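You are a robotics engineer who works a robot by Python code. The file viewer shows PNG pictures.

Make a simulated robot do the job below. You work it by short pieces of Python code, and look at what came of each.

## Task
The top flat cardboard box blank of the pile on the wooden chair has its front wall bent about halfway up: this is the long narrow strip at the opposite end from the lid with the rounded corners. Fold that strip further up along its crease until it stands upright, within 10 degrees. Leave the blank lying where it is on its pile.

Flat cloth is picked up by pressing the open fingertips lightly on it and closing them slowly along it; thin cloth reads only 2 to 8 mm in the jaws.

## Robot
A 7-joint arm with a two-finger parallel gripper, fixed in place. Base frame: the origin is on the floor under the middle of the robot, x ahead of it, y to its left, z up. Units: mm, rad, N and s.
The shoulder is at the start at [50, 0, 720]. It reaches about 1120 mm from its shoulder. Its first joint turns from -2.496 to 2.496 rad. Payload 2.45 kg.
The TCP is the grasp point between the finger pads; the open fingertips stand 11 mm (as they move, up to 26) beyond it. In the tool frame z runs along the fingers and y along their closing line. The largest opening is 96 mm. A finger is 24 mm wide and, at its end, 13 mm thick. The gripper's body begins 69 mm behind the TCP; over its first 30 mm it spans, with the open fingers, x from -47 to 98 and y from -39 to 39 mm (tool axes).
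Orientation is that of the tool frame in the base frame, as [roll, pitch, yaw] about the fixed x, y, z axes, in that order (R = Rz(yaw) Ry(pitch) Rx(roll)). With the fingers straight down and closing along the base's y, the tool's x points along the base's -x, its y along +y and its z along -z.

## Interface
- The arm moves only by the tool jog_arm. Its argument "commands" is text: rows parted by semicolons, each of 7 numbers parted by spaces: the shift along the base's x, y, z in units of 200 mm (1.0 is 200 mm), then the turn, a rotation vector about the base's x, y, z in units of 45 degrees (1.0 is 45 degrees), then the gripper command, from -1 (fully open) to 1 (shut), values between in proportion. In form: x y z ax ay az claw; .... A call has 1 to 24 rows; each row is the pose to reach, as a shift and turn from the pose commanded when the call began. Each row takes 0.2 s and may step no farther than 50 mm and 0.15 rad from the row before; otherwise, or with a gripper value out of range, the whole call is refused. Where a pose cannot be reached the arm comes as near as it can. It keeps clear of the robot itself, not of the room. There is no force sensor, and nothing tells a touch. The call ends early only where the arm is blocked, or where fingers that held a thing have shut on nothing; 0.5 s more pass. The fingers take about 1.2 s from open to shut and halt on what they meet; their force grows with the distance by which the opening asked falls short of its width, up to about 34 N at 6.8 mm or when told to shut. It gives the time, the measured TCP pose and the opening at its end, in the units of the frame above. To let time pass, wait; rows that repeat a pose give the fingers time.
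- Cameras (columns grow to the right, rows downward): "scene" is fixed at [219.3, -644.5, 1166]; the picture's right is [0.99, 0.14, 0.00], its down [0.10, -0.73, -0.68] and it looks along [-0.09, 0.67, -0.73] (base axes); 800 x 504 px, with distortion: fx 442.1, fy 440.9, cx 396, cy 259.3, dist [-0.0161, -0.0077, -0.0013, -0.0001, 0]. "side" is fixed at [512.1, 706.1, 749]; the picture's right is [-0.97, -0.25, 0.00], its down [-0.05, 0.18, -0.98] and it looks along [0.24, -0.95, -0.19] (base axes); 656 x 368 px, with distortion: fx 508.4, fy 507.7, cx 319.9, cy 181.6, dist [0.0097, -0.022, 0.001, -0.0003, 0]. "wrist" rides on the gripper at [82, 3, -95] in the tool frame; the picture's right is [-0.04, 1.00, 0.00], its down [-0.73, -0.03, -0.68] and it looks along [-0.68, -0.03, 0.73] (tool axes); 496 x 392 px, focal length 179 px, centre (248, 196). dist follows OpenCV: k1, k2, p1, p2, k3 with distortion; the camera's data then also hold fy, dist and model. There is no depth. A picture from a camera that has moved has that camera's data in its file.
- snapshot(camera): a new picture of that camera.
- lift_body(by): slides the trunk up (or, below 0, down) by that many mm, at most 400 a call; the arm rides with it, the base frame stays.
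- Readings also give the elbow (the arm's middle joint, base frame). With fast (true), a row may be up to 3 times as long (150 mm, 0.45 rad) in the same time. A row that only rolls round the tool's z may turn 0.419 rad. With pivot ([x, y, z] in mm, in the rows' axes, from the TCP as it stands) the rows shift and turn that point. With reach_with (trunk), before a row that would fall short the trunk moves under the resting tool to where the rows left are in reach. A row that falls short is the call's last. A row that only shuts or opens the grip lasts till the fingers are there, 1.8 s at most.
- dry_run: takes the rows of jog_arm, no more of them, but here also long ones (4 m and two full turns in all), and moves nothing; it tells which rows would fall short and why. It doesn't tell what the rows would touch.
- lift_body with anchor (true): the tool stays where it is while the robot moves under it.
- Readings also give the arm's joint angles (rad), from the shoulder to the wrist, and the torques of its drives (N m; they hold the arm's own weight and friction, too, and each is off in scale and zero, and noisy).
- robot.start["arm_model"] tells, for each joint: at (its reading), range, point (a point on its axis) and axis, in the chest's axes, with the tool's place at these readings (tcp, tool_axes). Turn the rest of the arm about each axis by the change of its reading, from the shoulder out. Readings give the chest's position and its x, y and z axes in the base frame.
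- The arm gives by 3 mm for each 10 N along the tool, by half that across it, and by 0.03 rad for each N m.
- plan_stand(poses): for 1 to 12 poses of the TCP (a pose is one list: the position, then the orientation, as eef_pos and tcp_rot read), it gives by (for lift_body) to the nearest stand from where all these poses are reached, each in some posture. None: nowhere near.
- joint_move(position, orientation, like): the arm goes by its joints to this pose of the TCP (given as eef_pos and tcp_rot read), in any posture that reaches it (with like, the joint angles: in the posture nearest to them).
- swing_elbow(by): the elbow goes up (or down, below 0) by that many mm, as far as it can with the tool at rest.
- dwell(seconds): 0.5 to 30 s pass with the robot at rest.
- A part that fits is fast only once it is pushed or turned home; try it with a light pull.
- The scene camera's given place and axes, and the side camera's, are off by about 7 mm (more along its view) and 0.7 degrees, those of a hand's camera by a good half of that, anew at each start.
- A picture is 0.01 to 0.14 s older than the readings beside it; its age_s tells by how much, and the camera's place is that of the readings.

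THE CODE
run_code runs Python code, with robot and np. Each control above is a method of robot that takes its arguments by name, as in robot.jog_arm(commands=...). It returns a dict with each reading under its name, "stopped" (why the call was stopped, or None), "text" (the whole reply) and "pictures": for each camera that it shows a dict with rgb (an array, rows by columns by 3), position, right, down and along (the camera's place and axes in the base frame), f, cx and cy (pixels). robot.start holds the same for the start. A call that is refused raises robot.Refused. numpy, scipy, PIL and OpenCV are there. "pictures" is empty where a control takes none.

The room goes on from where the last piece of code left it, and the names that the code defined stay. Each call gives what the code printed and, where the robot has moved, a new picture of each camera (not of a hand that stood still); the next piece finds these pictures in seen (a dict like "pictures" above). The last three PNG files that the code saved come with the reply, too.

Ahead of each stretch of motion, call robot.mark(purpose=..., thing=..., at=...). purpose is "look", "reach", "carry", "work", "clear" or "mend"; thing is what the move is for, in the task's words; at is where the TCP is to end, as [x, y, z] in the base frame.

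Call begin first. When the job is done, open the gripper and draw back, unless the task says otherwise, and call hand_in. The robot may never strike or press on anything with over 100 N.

Request:
begin()

```text
The code runs in /workdir/runs/start0.
time_s: 0.0
eef_pos: [594.1, 135.8, 653.5]
tcp_rot: [3.141, 0.001, 3.142]
width: 96.0
joint angles: [-0.188, 0.271, -0.059, 0.37, 0.108, 0.283, 0.202]
joint torques: [0.81, -13.24, -0.02, -1.36, 0.31, 0.03, 0.06]
elbow: [442.0, 105.4, 1078.9]
trunk travel left (down, up): [-380.0, 260.0]
chest position: [0.1, 0.4, 804.5]
chest axes: [[1.0, 0.0004, 0.0], [-0.0004, 1.0, -0.0002], [0.0, 0.0002, 1.0]]
at 0 s; pictures: scene, wrist, side
```

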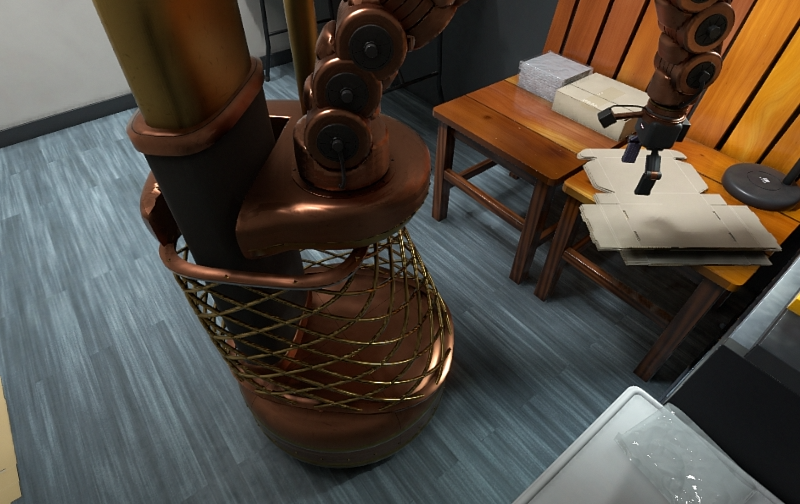

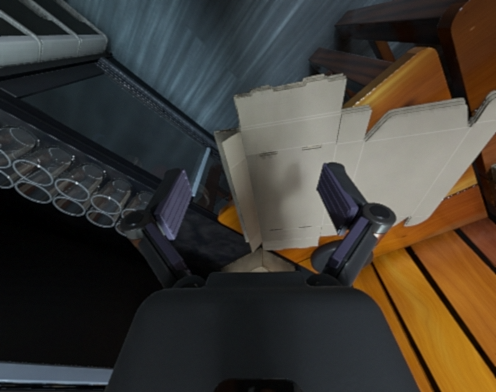

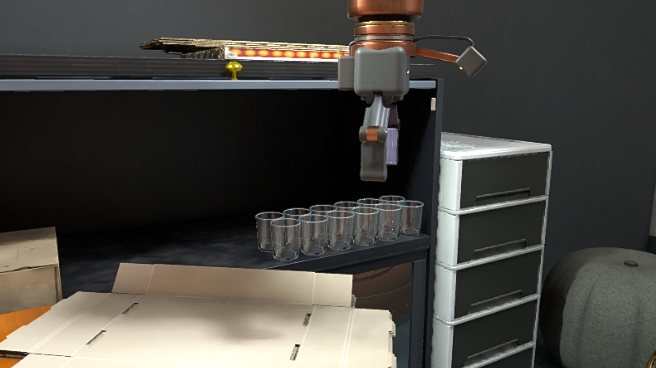

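```python
from PIL import Image
import cv2
S=robot.start
print(S.keys())
P=S['pictures']
for k,v in P.items():
    print(k,{a:b for a,b in v.items() if a!='rgb'})
def crop(rgb,box,s,name):
    im=Image.fromarray(rgb).crop(box); im=im.resize((im.width*s,im.height*s),Image.BICUBIC); im.save(name)
crop(P['scene']['rgb'],(560,120,800,290),5,'a.png')
crop(P['side']['rgb'],(0,230,420,368),3,'b.png')
crop(P['wrist']['rgb'],(190,50,496,290),4,'c.png')
print(S['arm_model'])
```

```text
dict_keys(['stopped', 'text', 'time_s', 'eef_pos', 'tcp_rot', 'width', 'joint angles', 'joint torques', 'elbow', 'trunk travel left (down, up)', 'chest position', 'chest axes', 'pictures', 'arm_model'])
scene {'position': array([ 219.3, -644.5, 1166. ]), 'right': array([0.9907, 0.1358, 0.    ]), 'down': array([ 0.0998, -0.728 , -0.6783]), 'along': array([-0.0921,  0.672 , -0.7348]), 'f': 442.1, 'cx': 396.0, 'cy': 259.3, 'fy': 440.9, 'dist': array([-0.0161, -0.0077, -0.0013, -0.0001,  0.    ]), 'model': 'radial', 'age_s': 0.045}
wrist {'position': array([512.9, 139.2, 748.3]), 'right': array([ 0.0388,  0.9992, -0.0021]), 'down': array([ 0.7333, -0.0271,  0.6794]), 'along': array([ 0.6789, -0.028 , -0.7337]), 'f': 179.2, 'cx': 248.0, 'cy': 196.0, 'age_s': 0.032}
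side {'position': array([512.1, 706.1, 749. ]), 'right': array([-0.9689, -0.2475,  0.    ]), 'down': array([-0.0464,  0.1814, -0.9823]), 'along': array([ 0.2432, -0.9517, -0.1873]), 'f': 508.4, 'cx': 319.9, 'cy': 181.6, 'fy': 507.7, 'dist': array([ 0.0097, -0.022 ,  0.001 , -0.0003,  0.    ]), 'model': 'radial', 'age_s': 0.039}
{'at': [-0.18815, 0.2707, -0.05864, 0.37036, 0.10769, 0.28239, 0.20159], 'range': [[-2.46091, 2.46091], [-0.41888, 0.64577], [-0.62832, 0.62832], [-0.29671, 0.64577], [-2.86234, 2.86234], [-0.68068, 0.68068], [-3.00197, 3.00197]], 'point': [[50.0, -0.1, -84.9], [103.6, 10.1, 127.0], [202.1, 33.0, 222.8], [442.1, 104.5, 273.3], [493.2, 115.0, 227.2], [594.2, 135.7, 60.5], [594.2, 135.7, 0.5]], 'axis': [[0.0, 0.0002, -1.0], [-0.5609, 2.9471, 0.0004], [1.3517, 0.2575, -1.4514], [-1.0767, 3.8389, -0.3217], [0.7344, 0.1505, -0.6619], [-0.6019, 2.939, 0.0005], [0.0001, 0.0002, -1.0]], 'slides': [False, False, False, False, False, False, False], 'tcp': [594.3, 135.7, -151.1], 'tool_axes': [[-1.0, -0.0004, -0.0001], [-0.0004, 1.0, 0.0002], [0.0001, 0.0002, -1.0]]}
at 0 s; pictures: a.png, b.png, c.png
```

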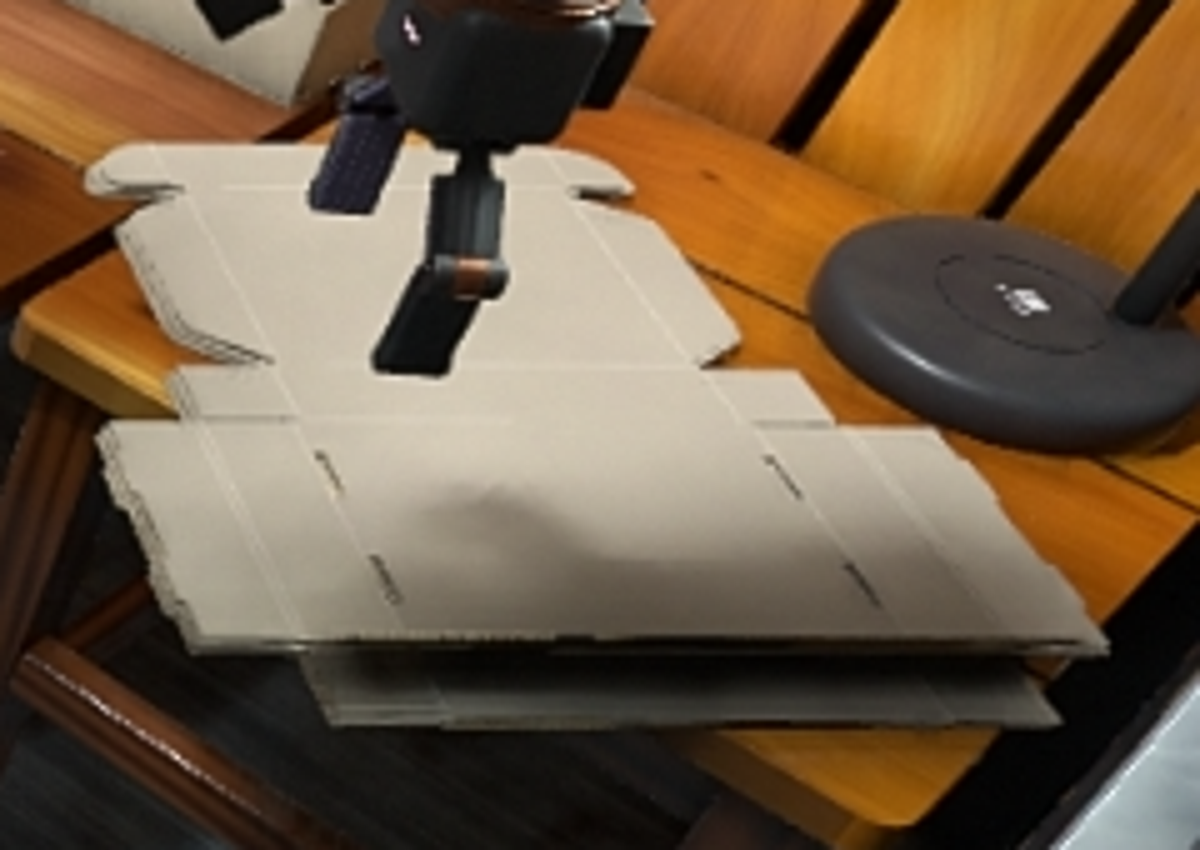

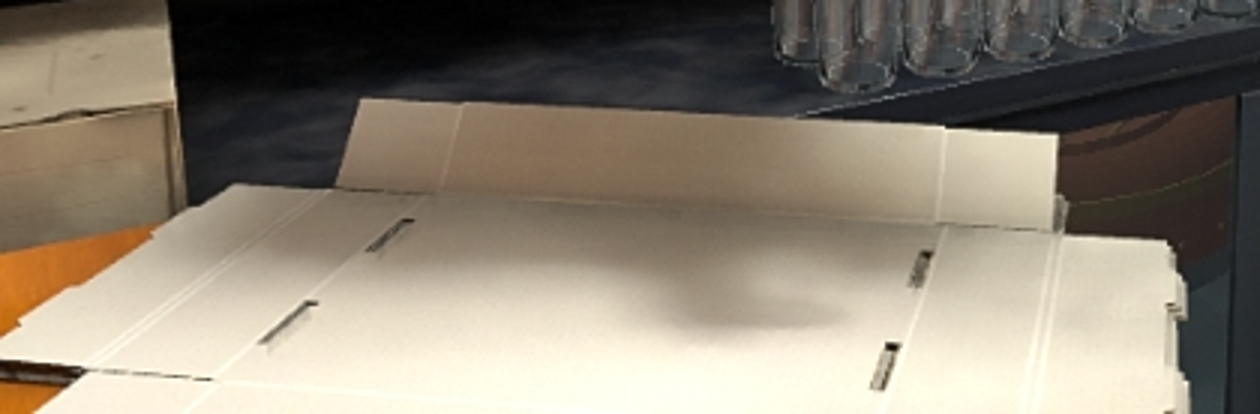

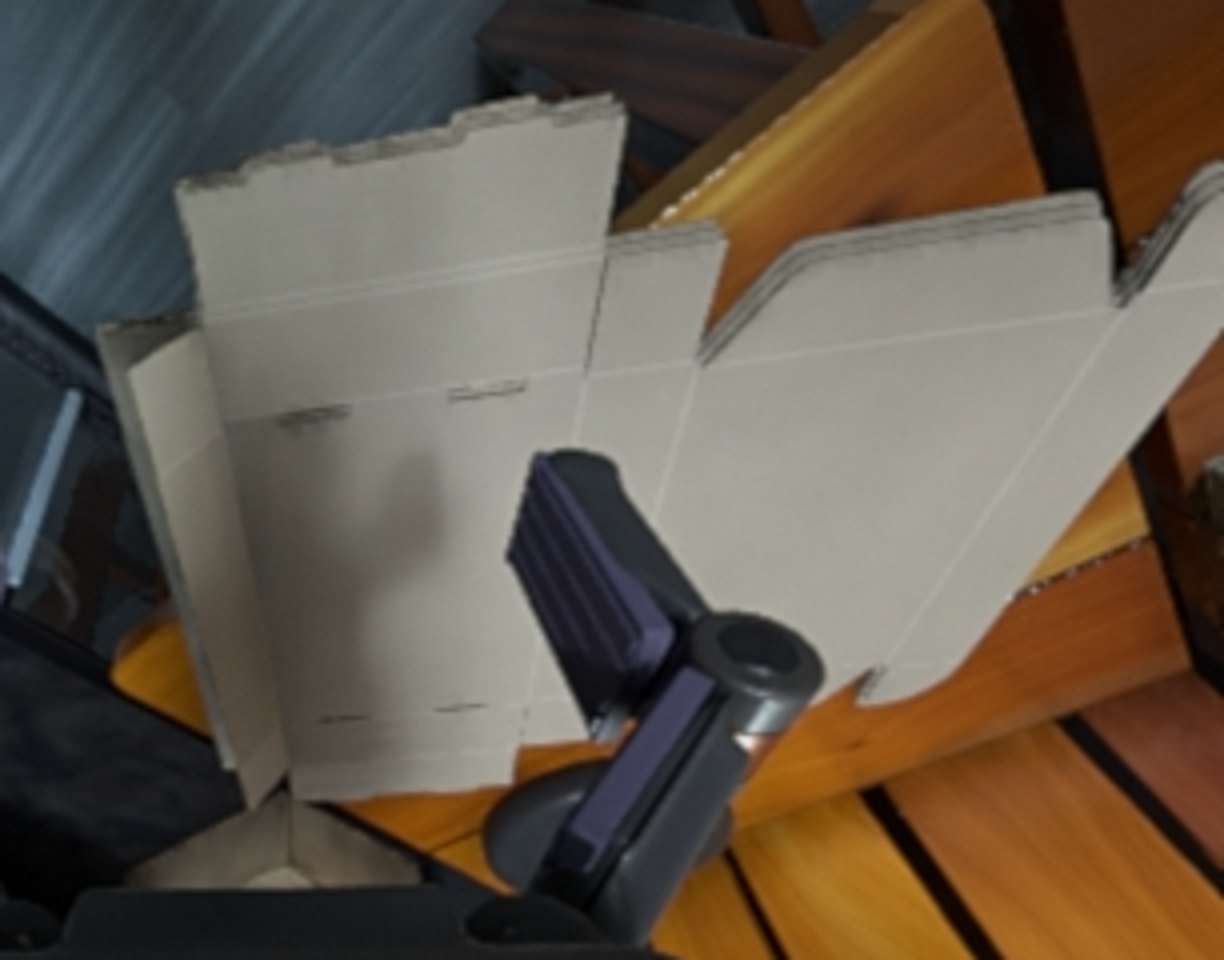

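```python
def ray(cam,u,v):
    K=np.array([[cam['f'],0,cam['cx']],[0,cam.get('fy',cam['f']),cam['cy']],[0,0,1]])
    d=np.array(cam.get('dist',np.zeros(5)),float)
    p=cv2.undistortPoints(np.array([[[u,v]]],float),K,d)[0,0]
    r=p[0]*cam['right']+p[1]*cam['down']+cam['along']
    return np.array(cam['position'],float),r/np.linalg.norm(r)
def proj(cam,X):
    X=np.atleast_2d(np.array(X,float))-cam['position']
    Xc=np.stack([X@cam['right'],X@cam['down'],X@cam['along']],1)
    K=np.array([[cam['f'],0,cam['cx']],[0,cam.get('fy',cam['f']),cam['cy']],[0,0,1]])
    d=np.array(cam.get('dist',np.zeros(5)),float)
    return cv2.projectPoints(Xc,np.zeros(3),np.zeros(3),K,d)[0][:,0]
def tri(obs):
    A=np.zeros((3,3));b=np.zeros(3);R=[]
    for cam,(u,v) in obs:
        o,r=ray(cam,u,v);M=np.eye(3)-np.outer(r,r);A+=M;b+=M@o;R.append((o,M))
    X=np.linalg.solve(A,b)
    return X,[round(float(np.linalg.norm(M@(X-o))),1) for o,M in R]
sc=lambda x,y:(P['scene'],(560+x/5-.5,120+y/5-.5))
sd=lambda x,y:(P['side'],(x/3-.5,230+y/3-.5))
wr=lambda x,y:(P['wrist'],(190+x/4-.5,50+y/4-.5))
pts={
'topnear':[sd(1059,133),wr(128,370),sc(298,640)],
'topfar':[sd(361,98),wr(248,810),sc(1068,640)],
'botnear':[sd(1055,230),wr(200,328)],
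'botfar':[sd(335,187),wr(288,770)],
'creasenear':[sd(936,222),wr(222,425)],
'tabtopnear':[sd(945,126),wr(163,472)],
'slot1':[sd(921,269),wr(314,416),sc(385,580)],
'slot2':[sd(885,366),wr(486,391),sc(330,472)],
'slot3':[sd(390,235),wr(345,718),sc(861,585)],
'slot4':[sd(288,322),wr(460,708),sc(783,477)],
'sidecornernear':[sd(1168,241),wr(178,190),sc(192,642)],
'sidecornerfar':[sd(233,184),wr(295,798),sc(1108,648)],
}
for k,o in pts.items():
    X,e=tri(o);print(k,X.round(1),e)
```

```text
topnear [623.   86.4 495.2] [11.4, 13.6, 20.5]
topfar [944.8 124.4 498.6] [8.8, 6.9, 11.5]
botnear [623.8 121.2 478.7] [2.7, 2.7]
botfar [936.5 158.8 477.8] [1.6, 1.6]
creasenear [670.3 127.4 478. ] [0.7, 0.7]
tabtopnear [671.8 104.6 511.3] [1.4, 1.4]
slot1 [670.8 158.3 465.2] [6.2, 9.6, 9.6]
slot2 [661.7 231.9 465.5] [4.7, 8.6, 9.3]
slot3 [892.5 186.1 465.5] [7.4, 9.5, 10.3]
slot4 [883.3 259.7 465.8] [6.7, 7.8, 10.1]
sidecornernear [578.1 106.7 462.9] [7.9, 10.1, 9.6]
sidecornerfar [992.3 157.3 465.1] [8.5, 8.0, 9.3]
at 0 s; pictures: none, as the robot has not moved
```

```python
crop(P['scene']['rgb'],(590,90,710,210),8,'a.png')
crop(P['side']['rgb'],(320,20,500,200),6,'b.png')
crop(P['wrist']['rgb'],(100,140,410,300),4,'c.png')
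T=np.array(S['eef_pos'])
for dy in(-61,-48,48,61):
  for dx in(-12,12):
    X=T+[dx,dy,-11]
    print(dx,dy,((proj(P['scene'],X)[0]+.5-[590,90])*8).round(),((proj(P['side'],X)[0]+.5-[320,20])*6).round(),((proj(P['wrist'],X)[0]+.5-[100,140])*4).round())
```

```text
-12 -61 [378. 801.] [425. 910.] [246. 116.]
12 -61 [482. 810.] [311. 905.] [290. 217.]
-12 -48 [365. 767.] [418. 920.] [318. 114.]
12 -48 [468. 776.] [302. 915.] [355. 215.]
-12 48 [280. 539.] [ 353. 1010.] [870.  96.]
12 48 [376. 547.] [ 218. 1004.] [842. 202.]
-12 61 [269. 511.] [ 343. 1025.] [946.  94.]
12 61 [364. 518.] [ 205. 1018.] [910. 200.]
at 0 s; pictures: a.png, b.png, c.png
```

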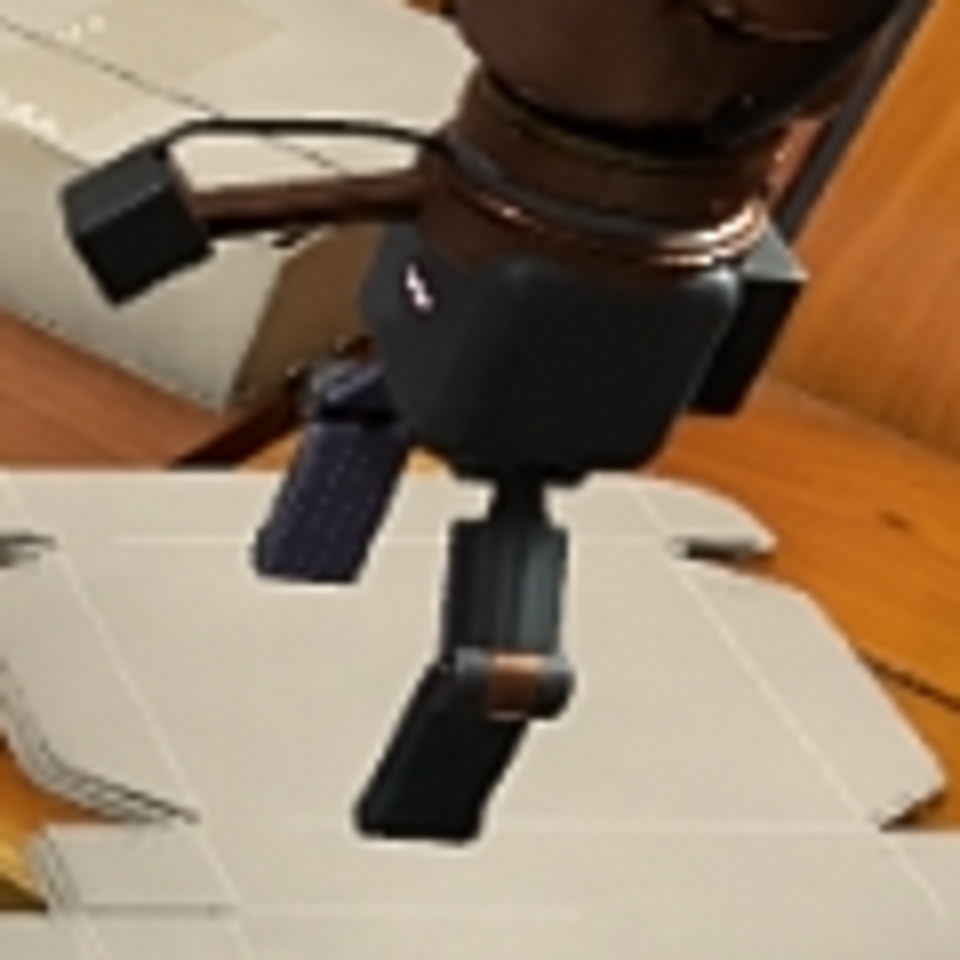

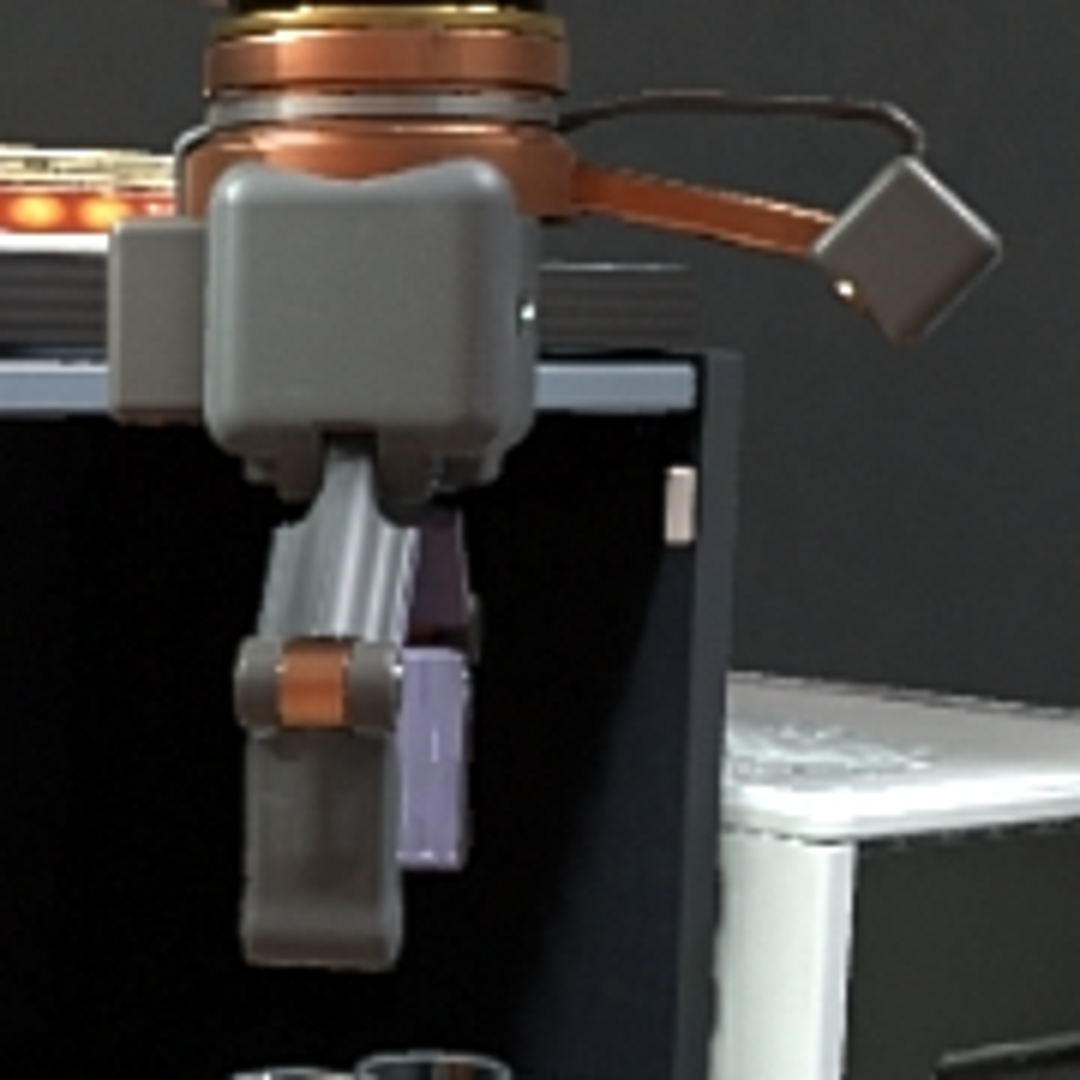

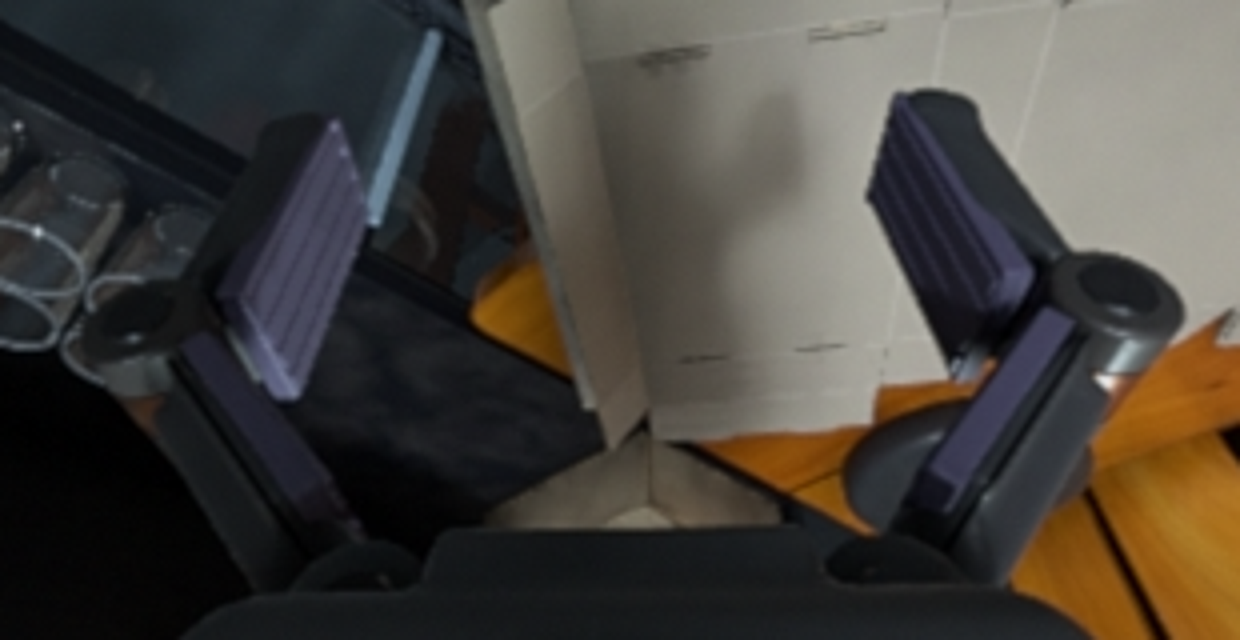

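```python
from scipy.optimize import least_squares
from scipy.spatial.transform import Rotation as Rot
def adj(cam,p):
    c=dict(cam);R=Rot.from_rotvec(p[3:]).as_matrix()
    c['position']=cam['position']+p[:3]
    for k in('right','down','along'):c[k]=R@cam[k]
    return c
f=lambda n,ox,oy,s:(lambda x,y:(n,np.array([ox+x/s-.5,oy+y/s-.5])))
sc=f('scene',560,120,5);sd=f('side',0,230,3);wr=f('wrist',190,50,4)
sc2=f('scene',590,90,8);sd2=f('side',320,20,6);wr2=f('wrist',100,140,4)
known=[(T+[0,-59,-11],sc2(416,838)),(T+[0,48,-11],sc2(307,579)),(T+[0,59,-11],sd2(322,968)),(T+[-12,-48,-11],sd2(466,868)),
(T+[-11,-48,-11],wr2(337,120)),(T+[11,-48,-11],wr2(372,222)),(T+[-11,48,-11],wr2(897,95)),(T+[11,48,-11],wr2(866,197))]
pts={
'topnear':[sd(1059,133),wr(128,370),sc(298,640)],
'topfar':[sd(361,98),wr(248,810),sc(1068,640)],
'botnear':[sd(1055,230),wr(200,328)],
'botfar':[sd(335,187),wr(288,770)],
'creasenear':[sd(936,222),wr(222,425)],
'tabtopnear':[sd(945,126),wr(163,472)],
'slot1':[sd(921,269),wr(314,416),sc(385,580)],
'slot2':[sd(885,366),wr(486,391),sc(330,472)],
'slot3':[sd(390,235),wr(345,718),sc(861,585)],
'slot4':[sd(288,322),wr(460,708),sc(783,477)],
'sidecornernear':[sd(1168,241),wr(178,190),sc(192,642)],
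'sidecornerfar':[sd(233,184),wr(295,798),sc(1108,648)],
'sidecornernear2':[wr(626,115),sc(106,423)],
'sidecornerfar2':[wr(512,783),sc(936,429)],
'lidroot':[wr(700,366),sc(274,363)],
'lidend':[wr(1120,308),sc(186,190)],
'backtab':[wr(726,238),sc(180,367)],
}
names=list(pts)
flat=[n for n in names if 'top' not in n and 'bot' not in n]
X0=np.array([tri([(P[c],uv) for c,uv in pts[n]])[0] for n in names])
cn=['scene','side','wrist']
def res(p):
    C={c:adj(P[c],p[6*i:6*i+6]) for i,c in enumerate(cn)}
    X=p[19:].reshape(-1,3);r=[]
    for i,c in enumerate(cn):
        s=.55 if c=='wrist' else 1
        r+=list(p[6*i:6*i+3]/(6*s))+list(p[6*i+3:6*i+6]/(np.radians(.6)*s))
    for Xk,(c,uv) in known:r+=list((proj(C[c],Xk)[0]-uv)/(1.5 if c=='wrist' else .8))
    for n,x in zip(names,X):
        for c,uv in pts[n]:r+=list((proj(C[c],x)[0]-uv)/.6)
        if n in flat:r.append((x[2]-p[18])/1.)
    return np.array(r)
so=least_squares(res,np.r_[np.zeros(18),470,X0.ravel()],x_scale='jac',loss='soft_l1')
p=so.x;print(so.cost);print(p[:18].reshape(3,6).round(4),p[18])
C={c:adj(P[c],p[6*i:6*i+6]) for i,c in enumerate(cn)}
XX=dict(zip(names,p[19:].reshape(-1,3)))
for n in names:print(n,XX[n].round(1),[(proj(C[c],XX[n])[0]-uv).round(1) for c,uv in pts[n]])
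for Xk,(c,uv) in known:print(c,(proj(C[c],Xk)[0]-uv).round(1))
```

```text
41.883089603993454
[[ 2.6506e+00  1.9886e+00  9.1350e-01  8.9000e-03 -5.0000e-04 -1.4000e-03]
 [ 6.4253e+00 -4.7510e-01 -2.1836e+00  1.3800e-02  5.8000e-03  4.1000e-03]
 [ 2.2440e-01 -3.7944e+00 -1.0904e+00 -4.0000e-04 -1.2000e-03 -1.6000e-03]] 462.1485287586801
topnear [634.1  89.6 494.8] [array([-0.1,  0.3]), array([-0.3, -0.6]), array([11.2, -1.1])]
topfar [952.6 129.7 495. ] [array([0.4, 0.1]), array([ 1.2, -0.3]), array([ 2.1, -0.1])]
botnear [630.9 116.2 462.7] [array([-0.6, -0.2]), array([-0. , -1.7])]
botfar [951.4 155.1 462.7] [array([-0.1, -0.2]), array([-0., -1.])]
creasenear [680.1 122.4 462.4] [array([0.3, 0.4]), array([-0.1,  0.8])]
tabtopnear [682.5  98.2 496.4] [array([0.4, 0.3]), array([0. , 1.3])]
slot1 [675.6 163.7 462.2] [array([-0.3, -0.1]), array([-0. , -0.1]), array([-0.4,  0.1])]
slot2 [667.  237.9 462.5] [array([0.1, 0.1]), array([0.1, 0.3]), array([-0.2,  0.5])]
slot3 [898.5 191.  462.3] [array([-0.2, -0. ]), array([-0.3,  0.2]), array([-0.5,  0.1])]
slot4 [889.8 265.3 462.7] [array([0.1, 0.2]), array([0.2, 0.1]), array([0.1, 0.4])]
sidecornernear [582.9 111.8 461.5] [array([ 0.1, -0.1]), array([ 0. , -0.2]), array([ 1.1, -0.2])]
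sidecornerfar [999.  162.4 461.9] [array([ 0. , -0.2]), array([0.5, 0.6]), array([-0.2,  0.4])]
sidecornernear2 [566.2 264.6 461.9] [array([-0. , -0.2]), array([ 0.6, -0.2])]
sidecornerfar2 [982.8 318.2 461.9] [array([-0.2,  0.4]), array([-0.2, -0.1])]
lidroot [658.4 325.4 462.1] [array([-0. , -0.1]), array([ 0.1, -0.1])]
lidend [640.2 482.2 462.1] [array([-0.1,  0. ]), array([-0.1, -0.4])]
backtab [607.7 314.8 462.1] [array([-0.1,  0.2]), array([-0.5, -0.1])]
scene [-1.4  0.2]
scene [-0.3  0.5]
side [ 0.2 -0.5]
side [-0.8 -0.1]
wrist [ 0.8 -0.1]
wrist [-0.  -2.2]
wrist [-0.7  1.6]
wrist [0.  0.5]
at 0 s; pictures: none, as the robot has not moved
```

```python
pts['topnear']=[sd(1059,133),wr(128,370)];pts['topfar']=[sd(361,98),wr(248,810)]
so=least_squares(res,p,x_scale='jac',loss='soft_l1');p=so.x;print(so.cost,p[18])
C={c:adj(P[c],p[6*i:6*i+6]) for i,c in enumerate(cn)}
XX=dict(zip(names,p[19:].reshape(-1,3)))
u=(XX['sidecornerfar']-XX['sidecornernear'])+(XX['slot3']-XX['slot1'])+(XX['slot4']-XX['slot2']);u[2]=0;u/=np.linalg.norm(u)
n=np.array([-u[1],u[0],0]);Z=np.array([0,0,1.]);O=XX['creasenear'].copy();O[2]=p[18]
print(np.degrees(np.arctan2(u[1],u[0])),O)
for k in names:print(k,np.array([(XX[k]-O)@a for a in(u,n,Z)]).round(1))
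def onz(cam,a,b,z):
    o,r=ray(cam,a,b);return o+r*(z-o[2])/r[2]
print('floor',onz(C['scene'],665,395,0),onz(C['scene'],720,335,0))
print('chair corner',onz(C['scene'],738,284,450),onz(C['scene'],799,223,450))
for z in (400,430,460,490):
    print(z,[onz(C['side'],a,b,z).round() for a,b in((430,236),(270,268))],[onz(C['wrist'],a,b,z).round() for a,b in((0,92),(150,180),(215,217))])
crop(P['scene']['rgb'],(600,200,800,504),3,'a.png')
g=lambda im:(255*(im/255.)**.55).astype(np.uint8)
crop(g(P['side']['rgb']),(0,0,656,368),2,'b.png')
crop(g(P['wrist']['rgb']),(0,0,496,392),3,'c.png')
```

```text
17.26651005801233 462.01264541837423
7.048579330747345 [680.50912579 122.35263497 462.01264542]
topnear [-49.5 -26.3  33.7]
topfar [275.  -30.   31.5]
botnear [-49.6  -0.1   0.9]
botfar [274.2  -0.9   0.4]
creasenear [0.  0.  0.4]
tabtopnear [ -0.5 -24.3  34.5]
slot1 [ 0.4 41.6  0.2]
slot2 [  0.8 116.4   0.3]
slot3 [225.4  41.6   0. ]
slot4 [225.8 116.5   0.4]
sidecornernear [-97.9   1.4  -0.4]
sidecornerfar [321.9   1.3  -0.4]
sidecornernear2 [-95.8 155.2  -0.2]
sidecornerfar2 [ 3.244e+02  1.573e+02 -2.000e-01]
lidroot [  3.2 204.3  -0. ]
lidend [  4.5 362.2  -0. ]
backtab [-48.5 200.    0. ]
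floor [902.62678775  22.80473399   0.        ] [1134.06719005  256.33672373    0.        ]
chair corner [867.698255    50.97350107 450.        ] [1101.440976    280.30799541  450.        ]
400 [array([ 556., -411.,  400.]), array([ 833., -133.,  400.])] [array([ 575., -296.,  400.]), array([ 773., -116.,  400.]), array([917.,  20., 400.])]
430 [array([ 552., -314.,  430.]), array([805., -61., 430.])] [array([ 569., -259.,  430.]), array([751., -94., 430.]), array([882.,  30., 430.])]
460 [array([ 549., -217.,  460.]), array([778.,  12., 460.])] [array([ 564., -221.,  460.]), array([728., -73., 460.]), array([847.,  40., 460.])]
490 [array([ 546., -120.,  490.]), array([751.,  85., 490.])] [array([ 559., -184.,  490.]), array([706., -51., 490.]), array([812.,  50., 490.])]
at 0 s; pictures: a.png, b.png, c.png
```

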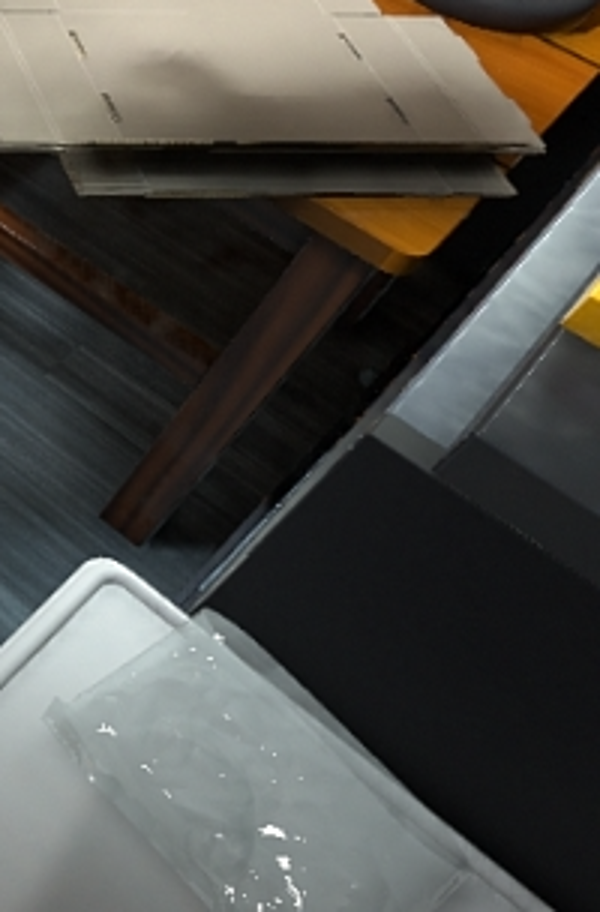

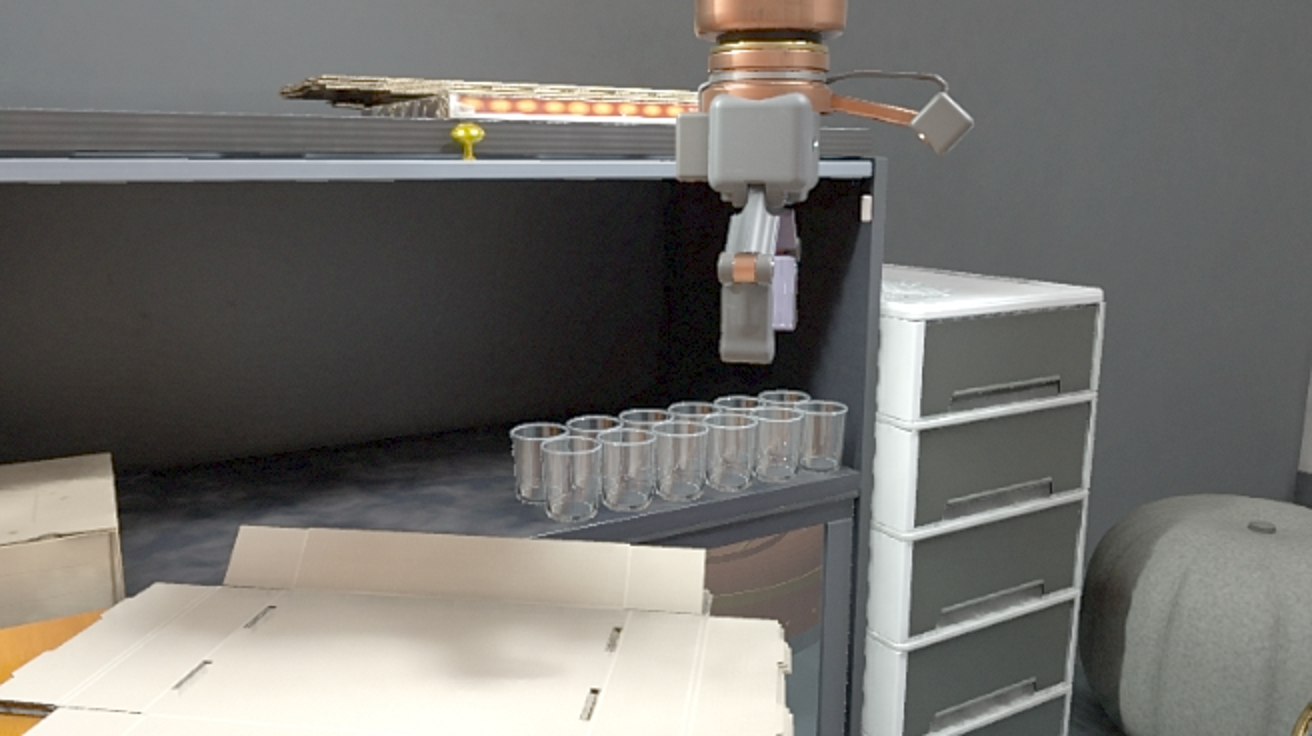

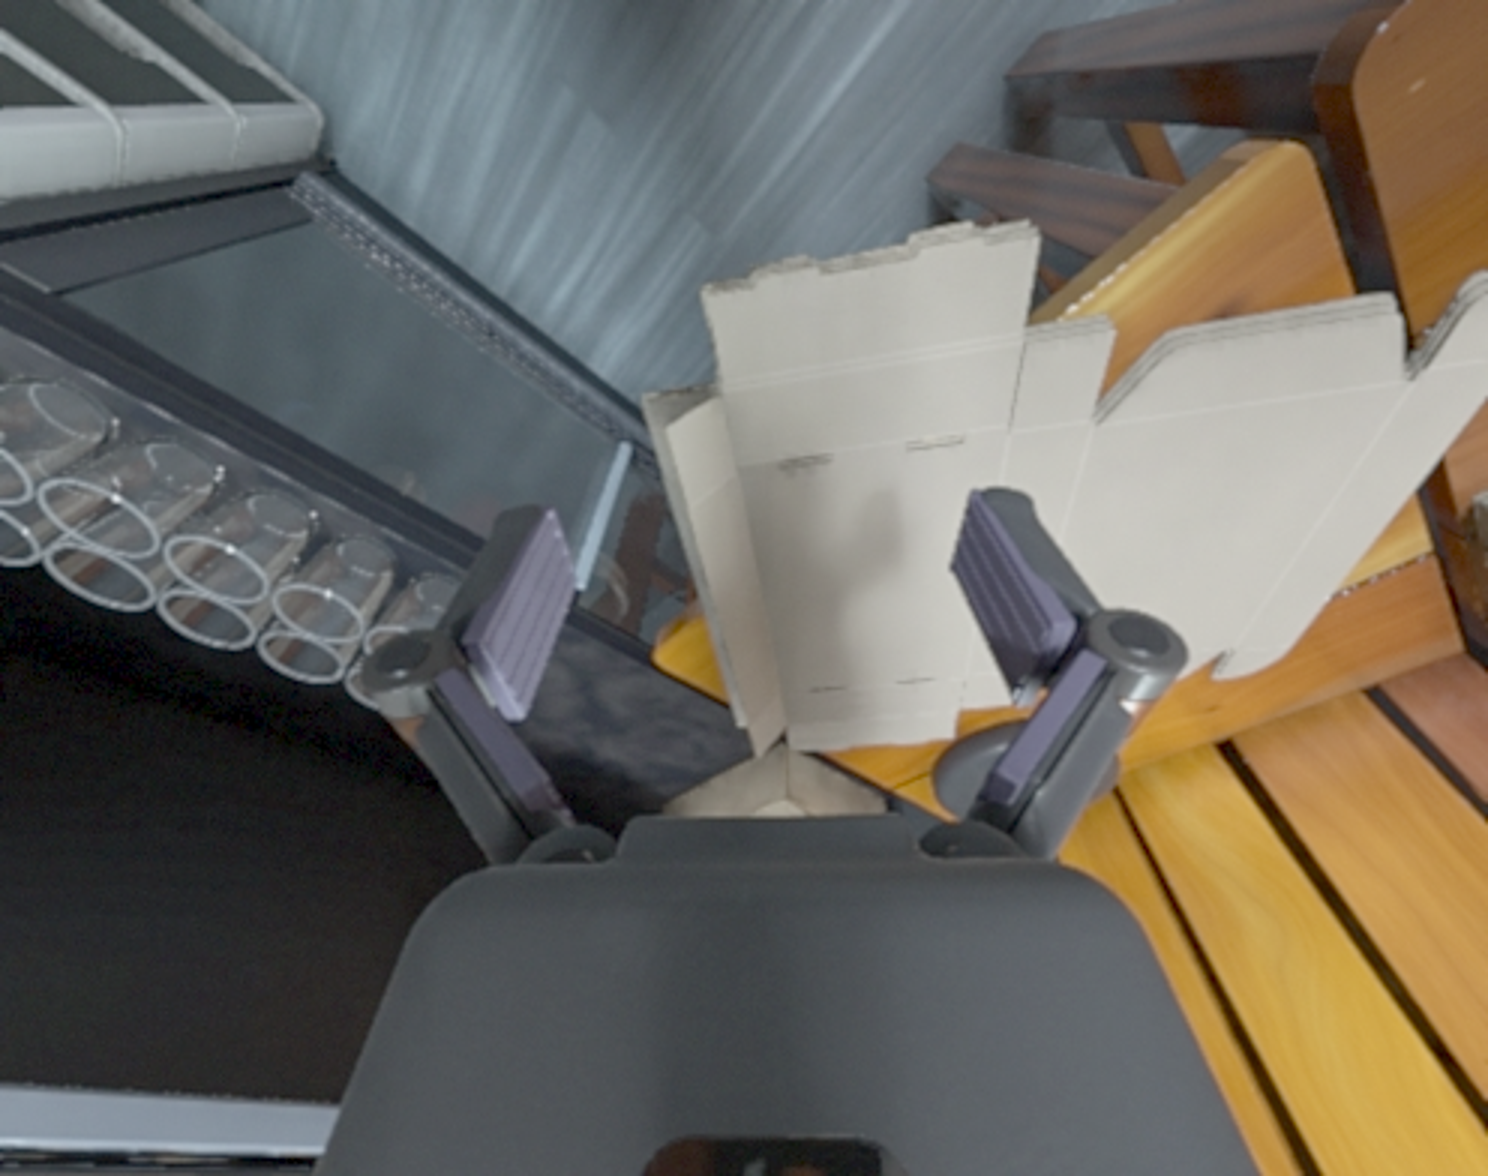

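```python
print(tri([(C['scene'],(719.5,342)),(C['side'],(442.5,78.5))]))
print(tri([(C['scene'],(728.5,336)),(C['side'],(435,80))]))
for z in(725,745):print([onz(C['scene'],a,b,z).round() for a,b in((728,336),(799,251))])
print([onz(C['wrist'],a,b,725).round() for a,b in((0,361),(110,368))])
def pose(uu,ang,r,dn=0,dz=0):
    a=np.radians(ang);d=-np.cos(a)*n+np.sin(a)*Z
    z=-d;x=-u;y=np.cross(z,x)
    return O+uu*u+r*d+dn*n+dz*Z,Rot.from_matrix(np.stack([x,y,z],1))
for uu in(30,45,60,80):
  for ang in(53,58,65):
    w=pose(uu,ang,48+212)[0];w2=pose(uu,ang,75+212)[0]
    print(uu,ang,w.round(),round((870-w[0]+w[1])/1.414),round((870-w2[0]+w2[1])/1.414))
cur=[T.copy(),Rot.from_euler('xyz',S['tcp_rot'])]
def claw(w):return 1-2*w/96
def rows(L):
    return '; '.join(' '.join('%.5f'%v for v in [*((q-cur[0])/200),*((R*cur[1].inv()).as_rotvec()/(np.pi/4)),g]) for q,R,g in L)
L=[(*pose(45,a,r),0) for a,r in((56,80),(53,48),(70,48),(90,48),(110,48),(125,48),(135,48))]
print(robot.dry_run(commands=rows(L))['text'])
```

```text
(array([ 543.7437661 , -329.76138524,  746.08385118]), [0.6, 0.6])
(array([ 557.97524294, -318.61978096,  743.70264229]), [1.4, 1.4])
[array([ 574., -304.,  725.]), array([ 732., -139.,  725.])]
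[array([ 558., -319.,  745.]), array([ 709., -162.,  745.])]
[array([ 797., -179.,  725.]), array([ 904., -103.,  725.])]
30 53 [729. -29. 670.] 79 66
30 58 [727. -11. 683.] 93 82
30 65 [724.  17. 698.] 115 106
45 53 [744. -27. 670.] 69 57
45 58 [742.  -9. 683.] 84 73
45 65 [739.  19. 698.] 106 97
60 53 [759. -26. 670.] 60 47
60 58 [757.  -7. 683.] 75 64
60 65 [754.  21. 698.] 97 88
80 53 [779. -23. 670.] 48 35
80 58 [777.  -5. 683.] 63 51
80 65 [773.  23. 698.] 85 76
would fall short: row 7 (row 7: joint 2 at its end (1 is at the shoulder); short by 3.0 mm and 0.052 rad; the last pose is in reach with the trunk moved by -50.0 mm; with reach_with the robot looks for a place from which the rows are in reach)
at 0 s; pictures: scene, wrist, side
```

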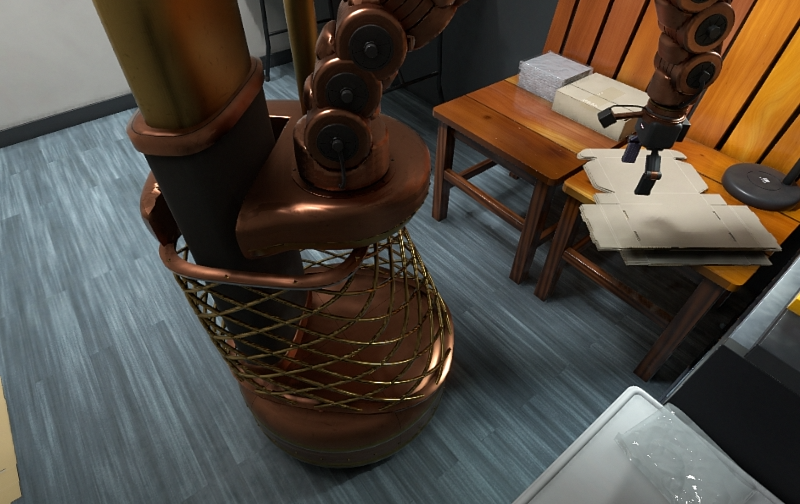

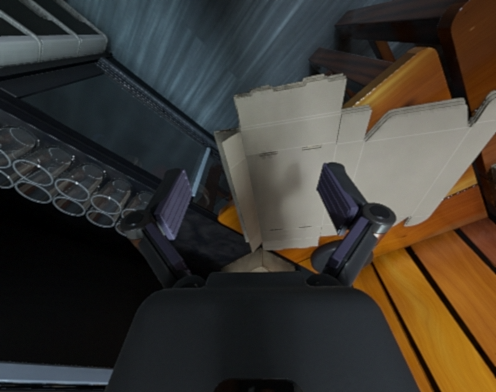

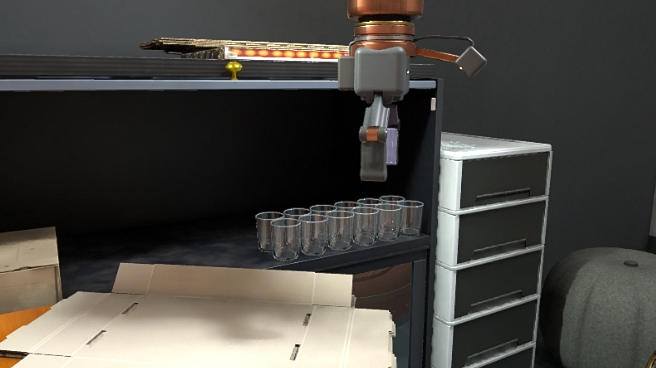

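```python
from scipy.spatial.transform import Slerp
ss=lambda t:t*t*(3-2*t)
G=[-1.]
def go(L,**k):
    r=robot.jog_arm(commands=rows(L),**k)
    cur[0],cur[1]=L[-1][0].copy(),L[-1][1];G[0]=L[-1][2]
    print(r['text']);print('cmd',cur[0].round(1),cur[1].as_euler('xyz').round(3))
    return r
def line(q,R,g,N,q0=None,R0=None,g0=None):
    q0=cur[0] if q0 is None else q0;R0=cur[1] if R0 is None else R0;g0=G[0] if g0 is None else g0
    sl=Slerp([0,1],Rot.concatenate([R0,R]))
    return [(q0+(q-q0)*ss(i/N),sl(ss(i/N)),g0+(g-g0)*min(1,i/max(1,N-2))) for i in range(1,N+1)]
UU=40
robot.mark(purpose='reach',thing='front wall strip of the top box blank',at=[float(v) for v in pose(UU,55,48)[0].round()])
r1=go(line(*pose(UU,57,85),claw(30),10))
```

```text
time_s: 2.5
eef_pos: [726.9, 81.7, 532.0]
tcp_rot: [2.566, 0.001, -3.017]
width: 30.0
joint angles: [-0.255, 0.524, 0.257, 0.087, 0.532, 0.49, -0.504]
joint torques: [0.44, -14.59, -0.22, -3.23, 1.26, 0.41, 0.03]
elbow: [542.4, -28.1, 861.2]
joints allow a turn about the tool's z of: [3.491, -2.443]
trunk travel left (down, up): [-380.0, 260.0]
chest position: [0.1, 0.4, 804.5]
chest axes: [[1.0, 0.0001, -0.0001], [-0.0001, 1.0, -0.0001], [0.0001, 0.0001, 1.0]]
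cmd [725.9  81.3 533.3] [ 2.566  0.    -3.019]
at 3 s; pictures: scene, wrist, side
```

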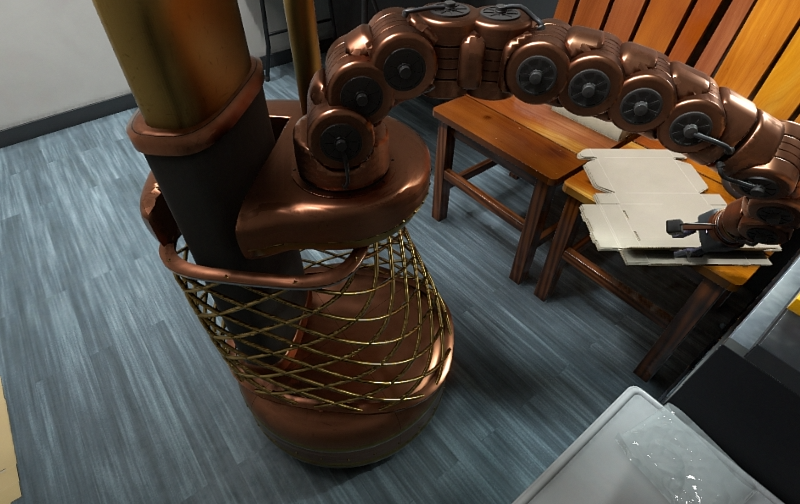

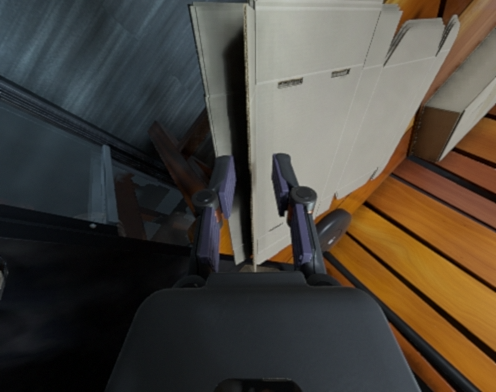

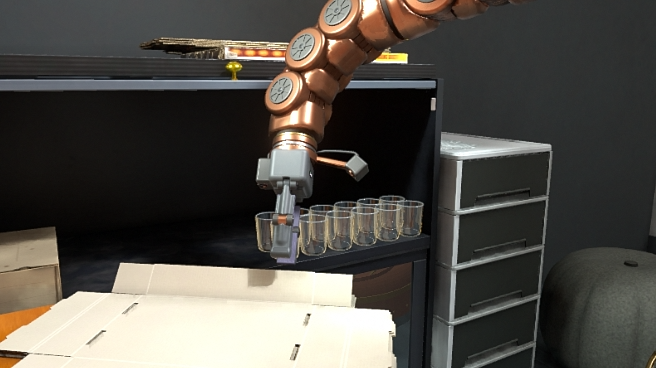

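```python
P1={k:dict(v) for k,v in seen.items()}
R_start=Rot.from_euler('xyz',S['tcp_rot'])
def camR(c):return np.stack([c['right'],c['down'],c['along']],1)
def wadj(cam,pw):
    M=camR(cam)@camR(P['wrist']).T
    return adj(cam,np.r_[M@pw[:3],M@pw[3:]])
W1=wadj(P1['wrist'],p[12:18])
for k in names:print(k,((proj(W1,XX[k])[0]+.5-[170,0])*5).round())
crop(P1['wrist']['rgb'],(170,0,470,150),5,'a.png')
crop(P1['wrist']['rgb'],(180,130,360,290),7,'b.png')
crop(P1['side']['rgb'],(220,190,400,330),7,'c.png')
```

```text
topnear [358.  41.]
topfar [ 407. 1381.]
botnear [397.  66.]
botfar [ 425. 1270.]
creasenear [406. 467.]
tabtopnear [396. 539.]
slot1 [583. 431.]
slot2 [834. 380.]
slot3 [ 518. 1141.]
slot4 [ 667. 1055.]
sidecornernear [ 385. -595.]
sidecornerfar [ 430. 1325.]
sidecornernear2 [1148. -328.]
sidecornerfar2 [ 693. 1156.]
lidroot [1047.  345.]
lidend [1312.  290.]
backtab [1141.   67.]
at 3 s; pictures: a.png, b.png, c.png
```

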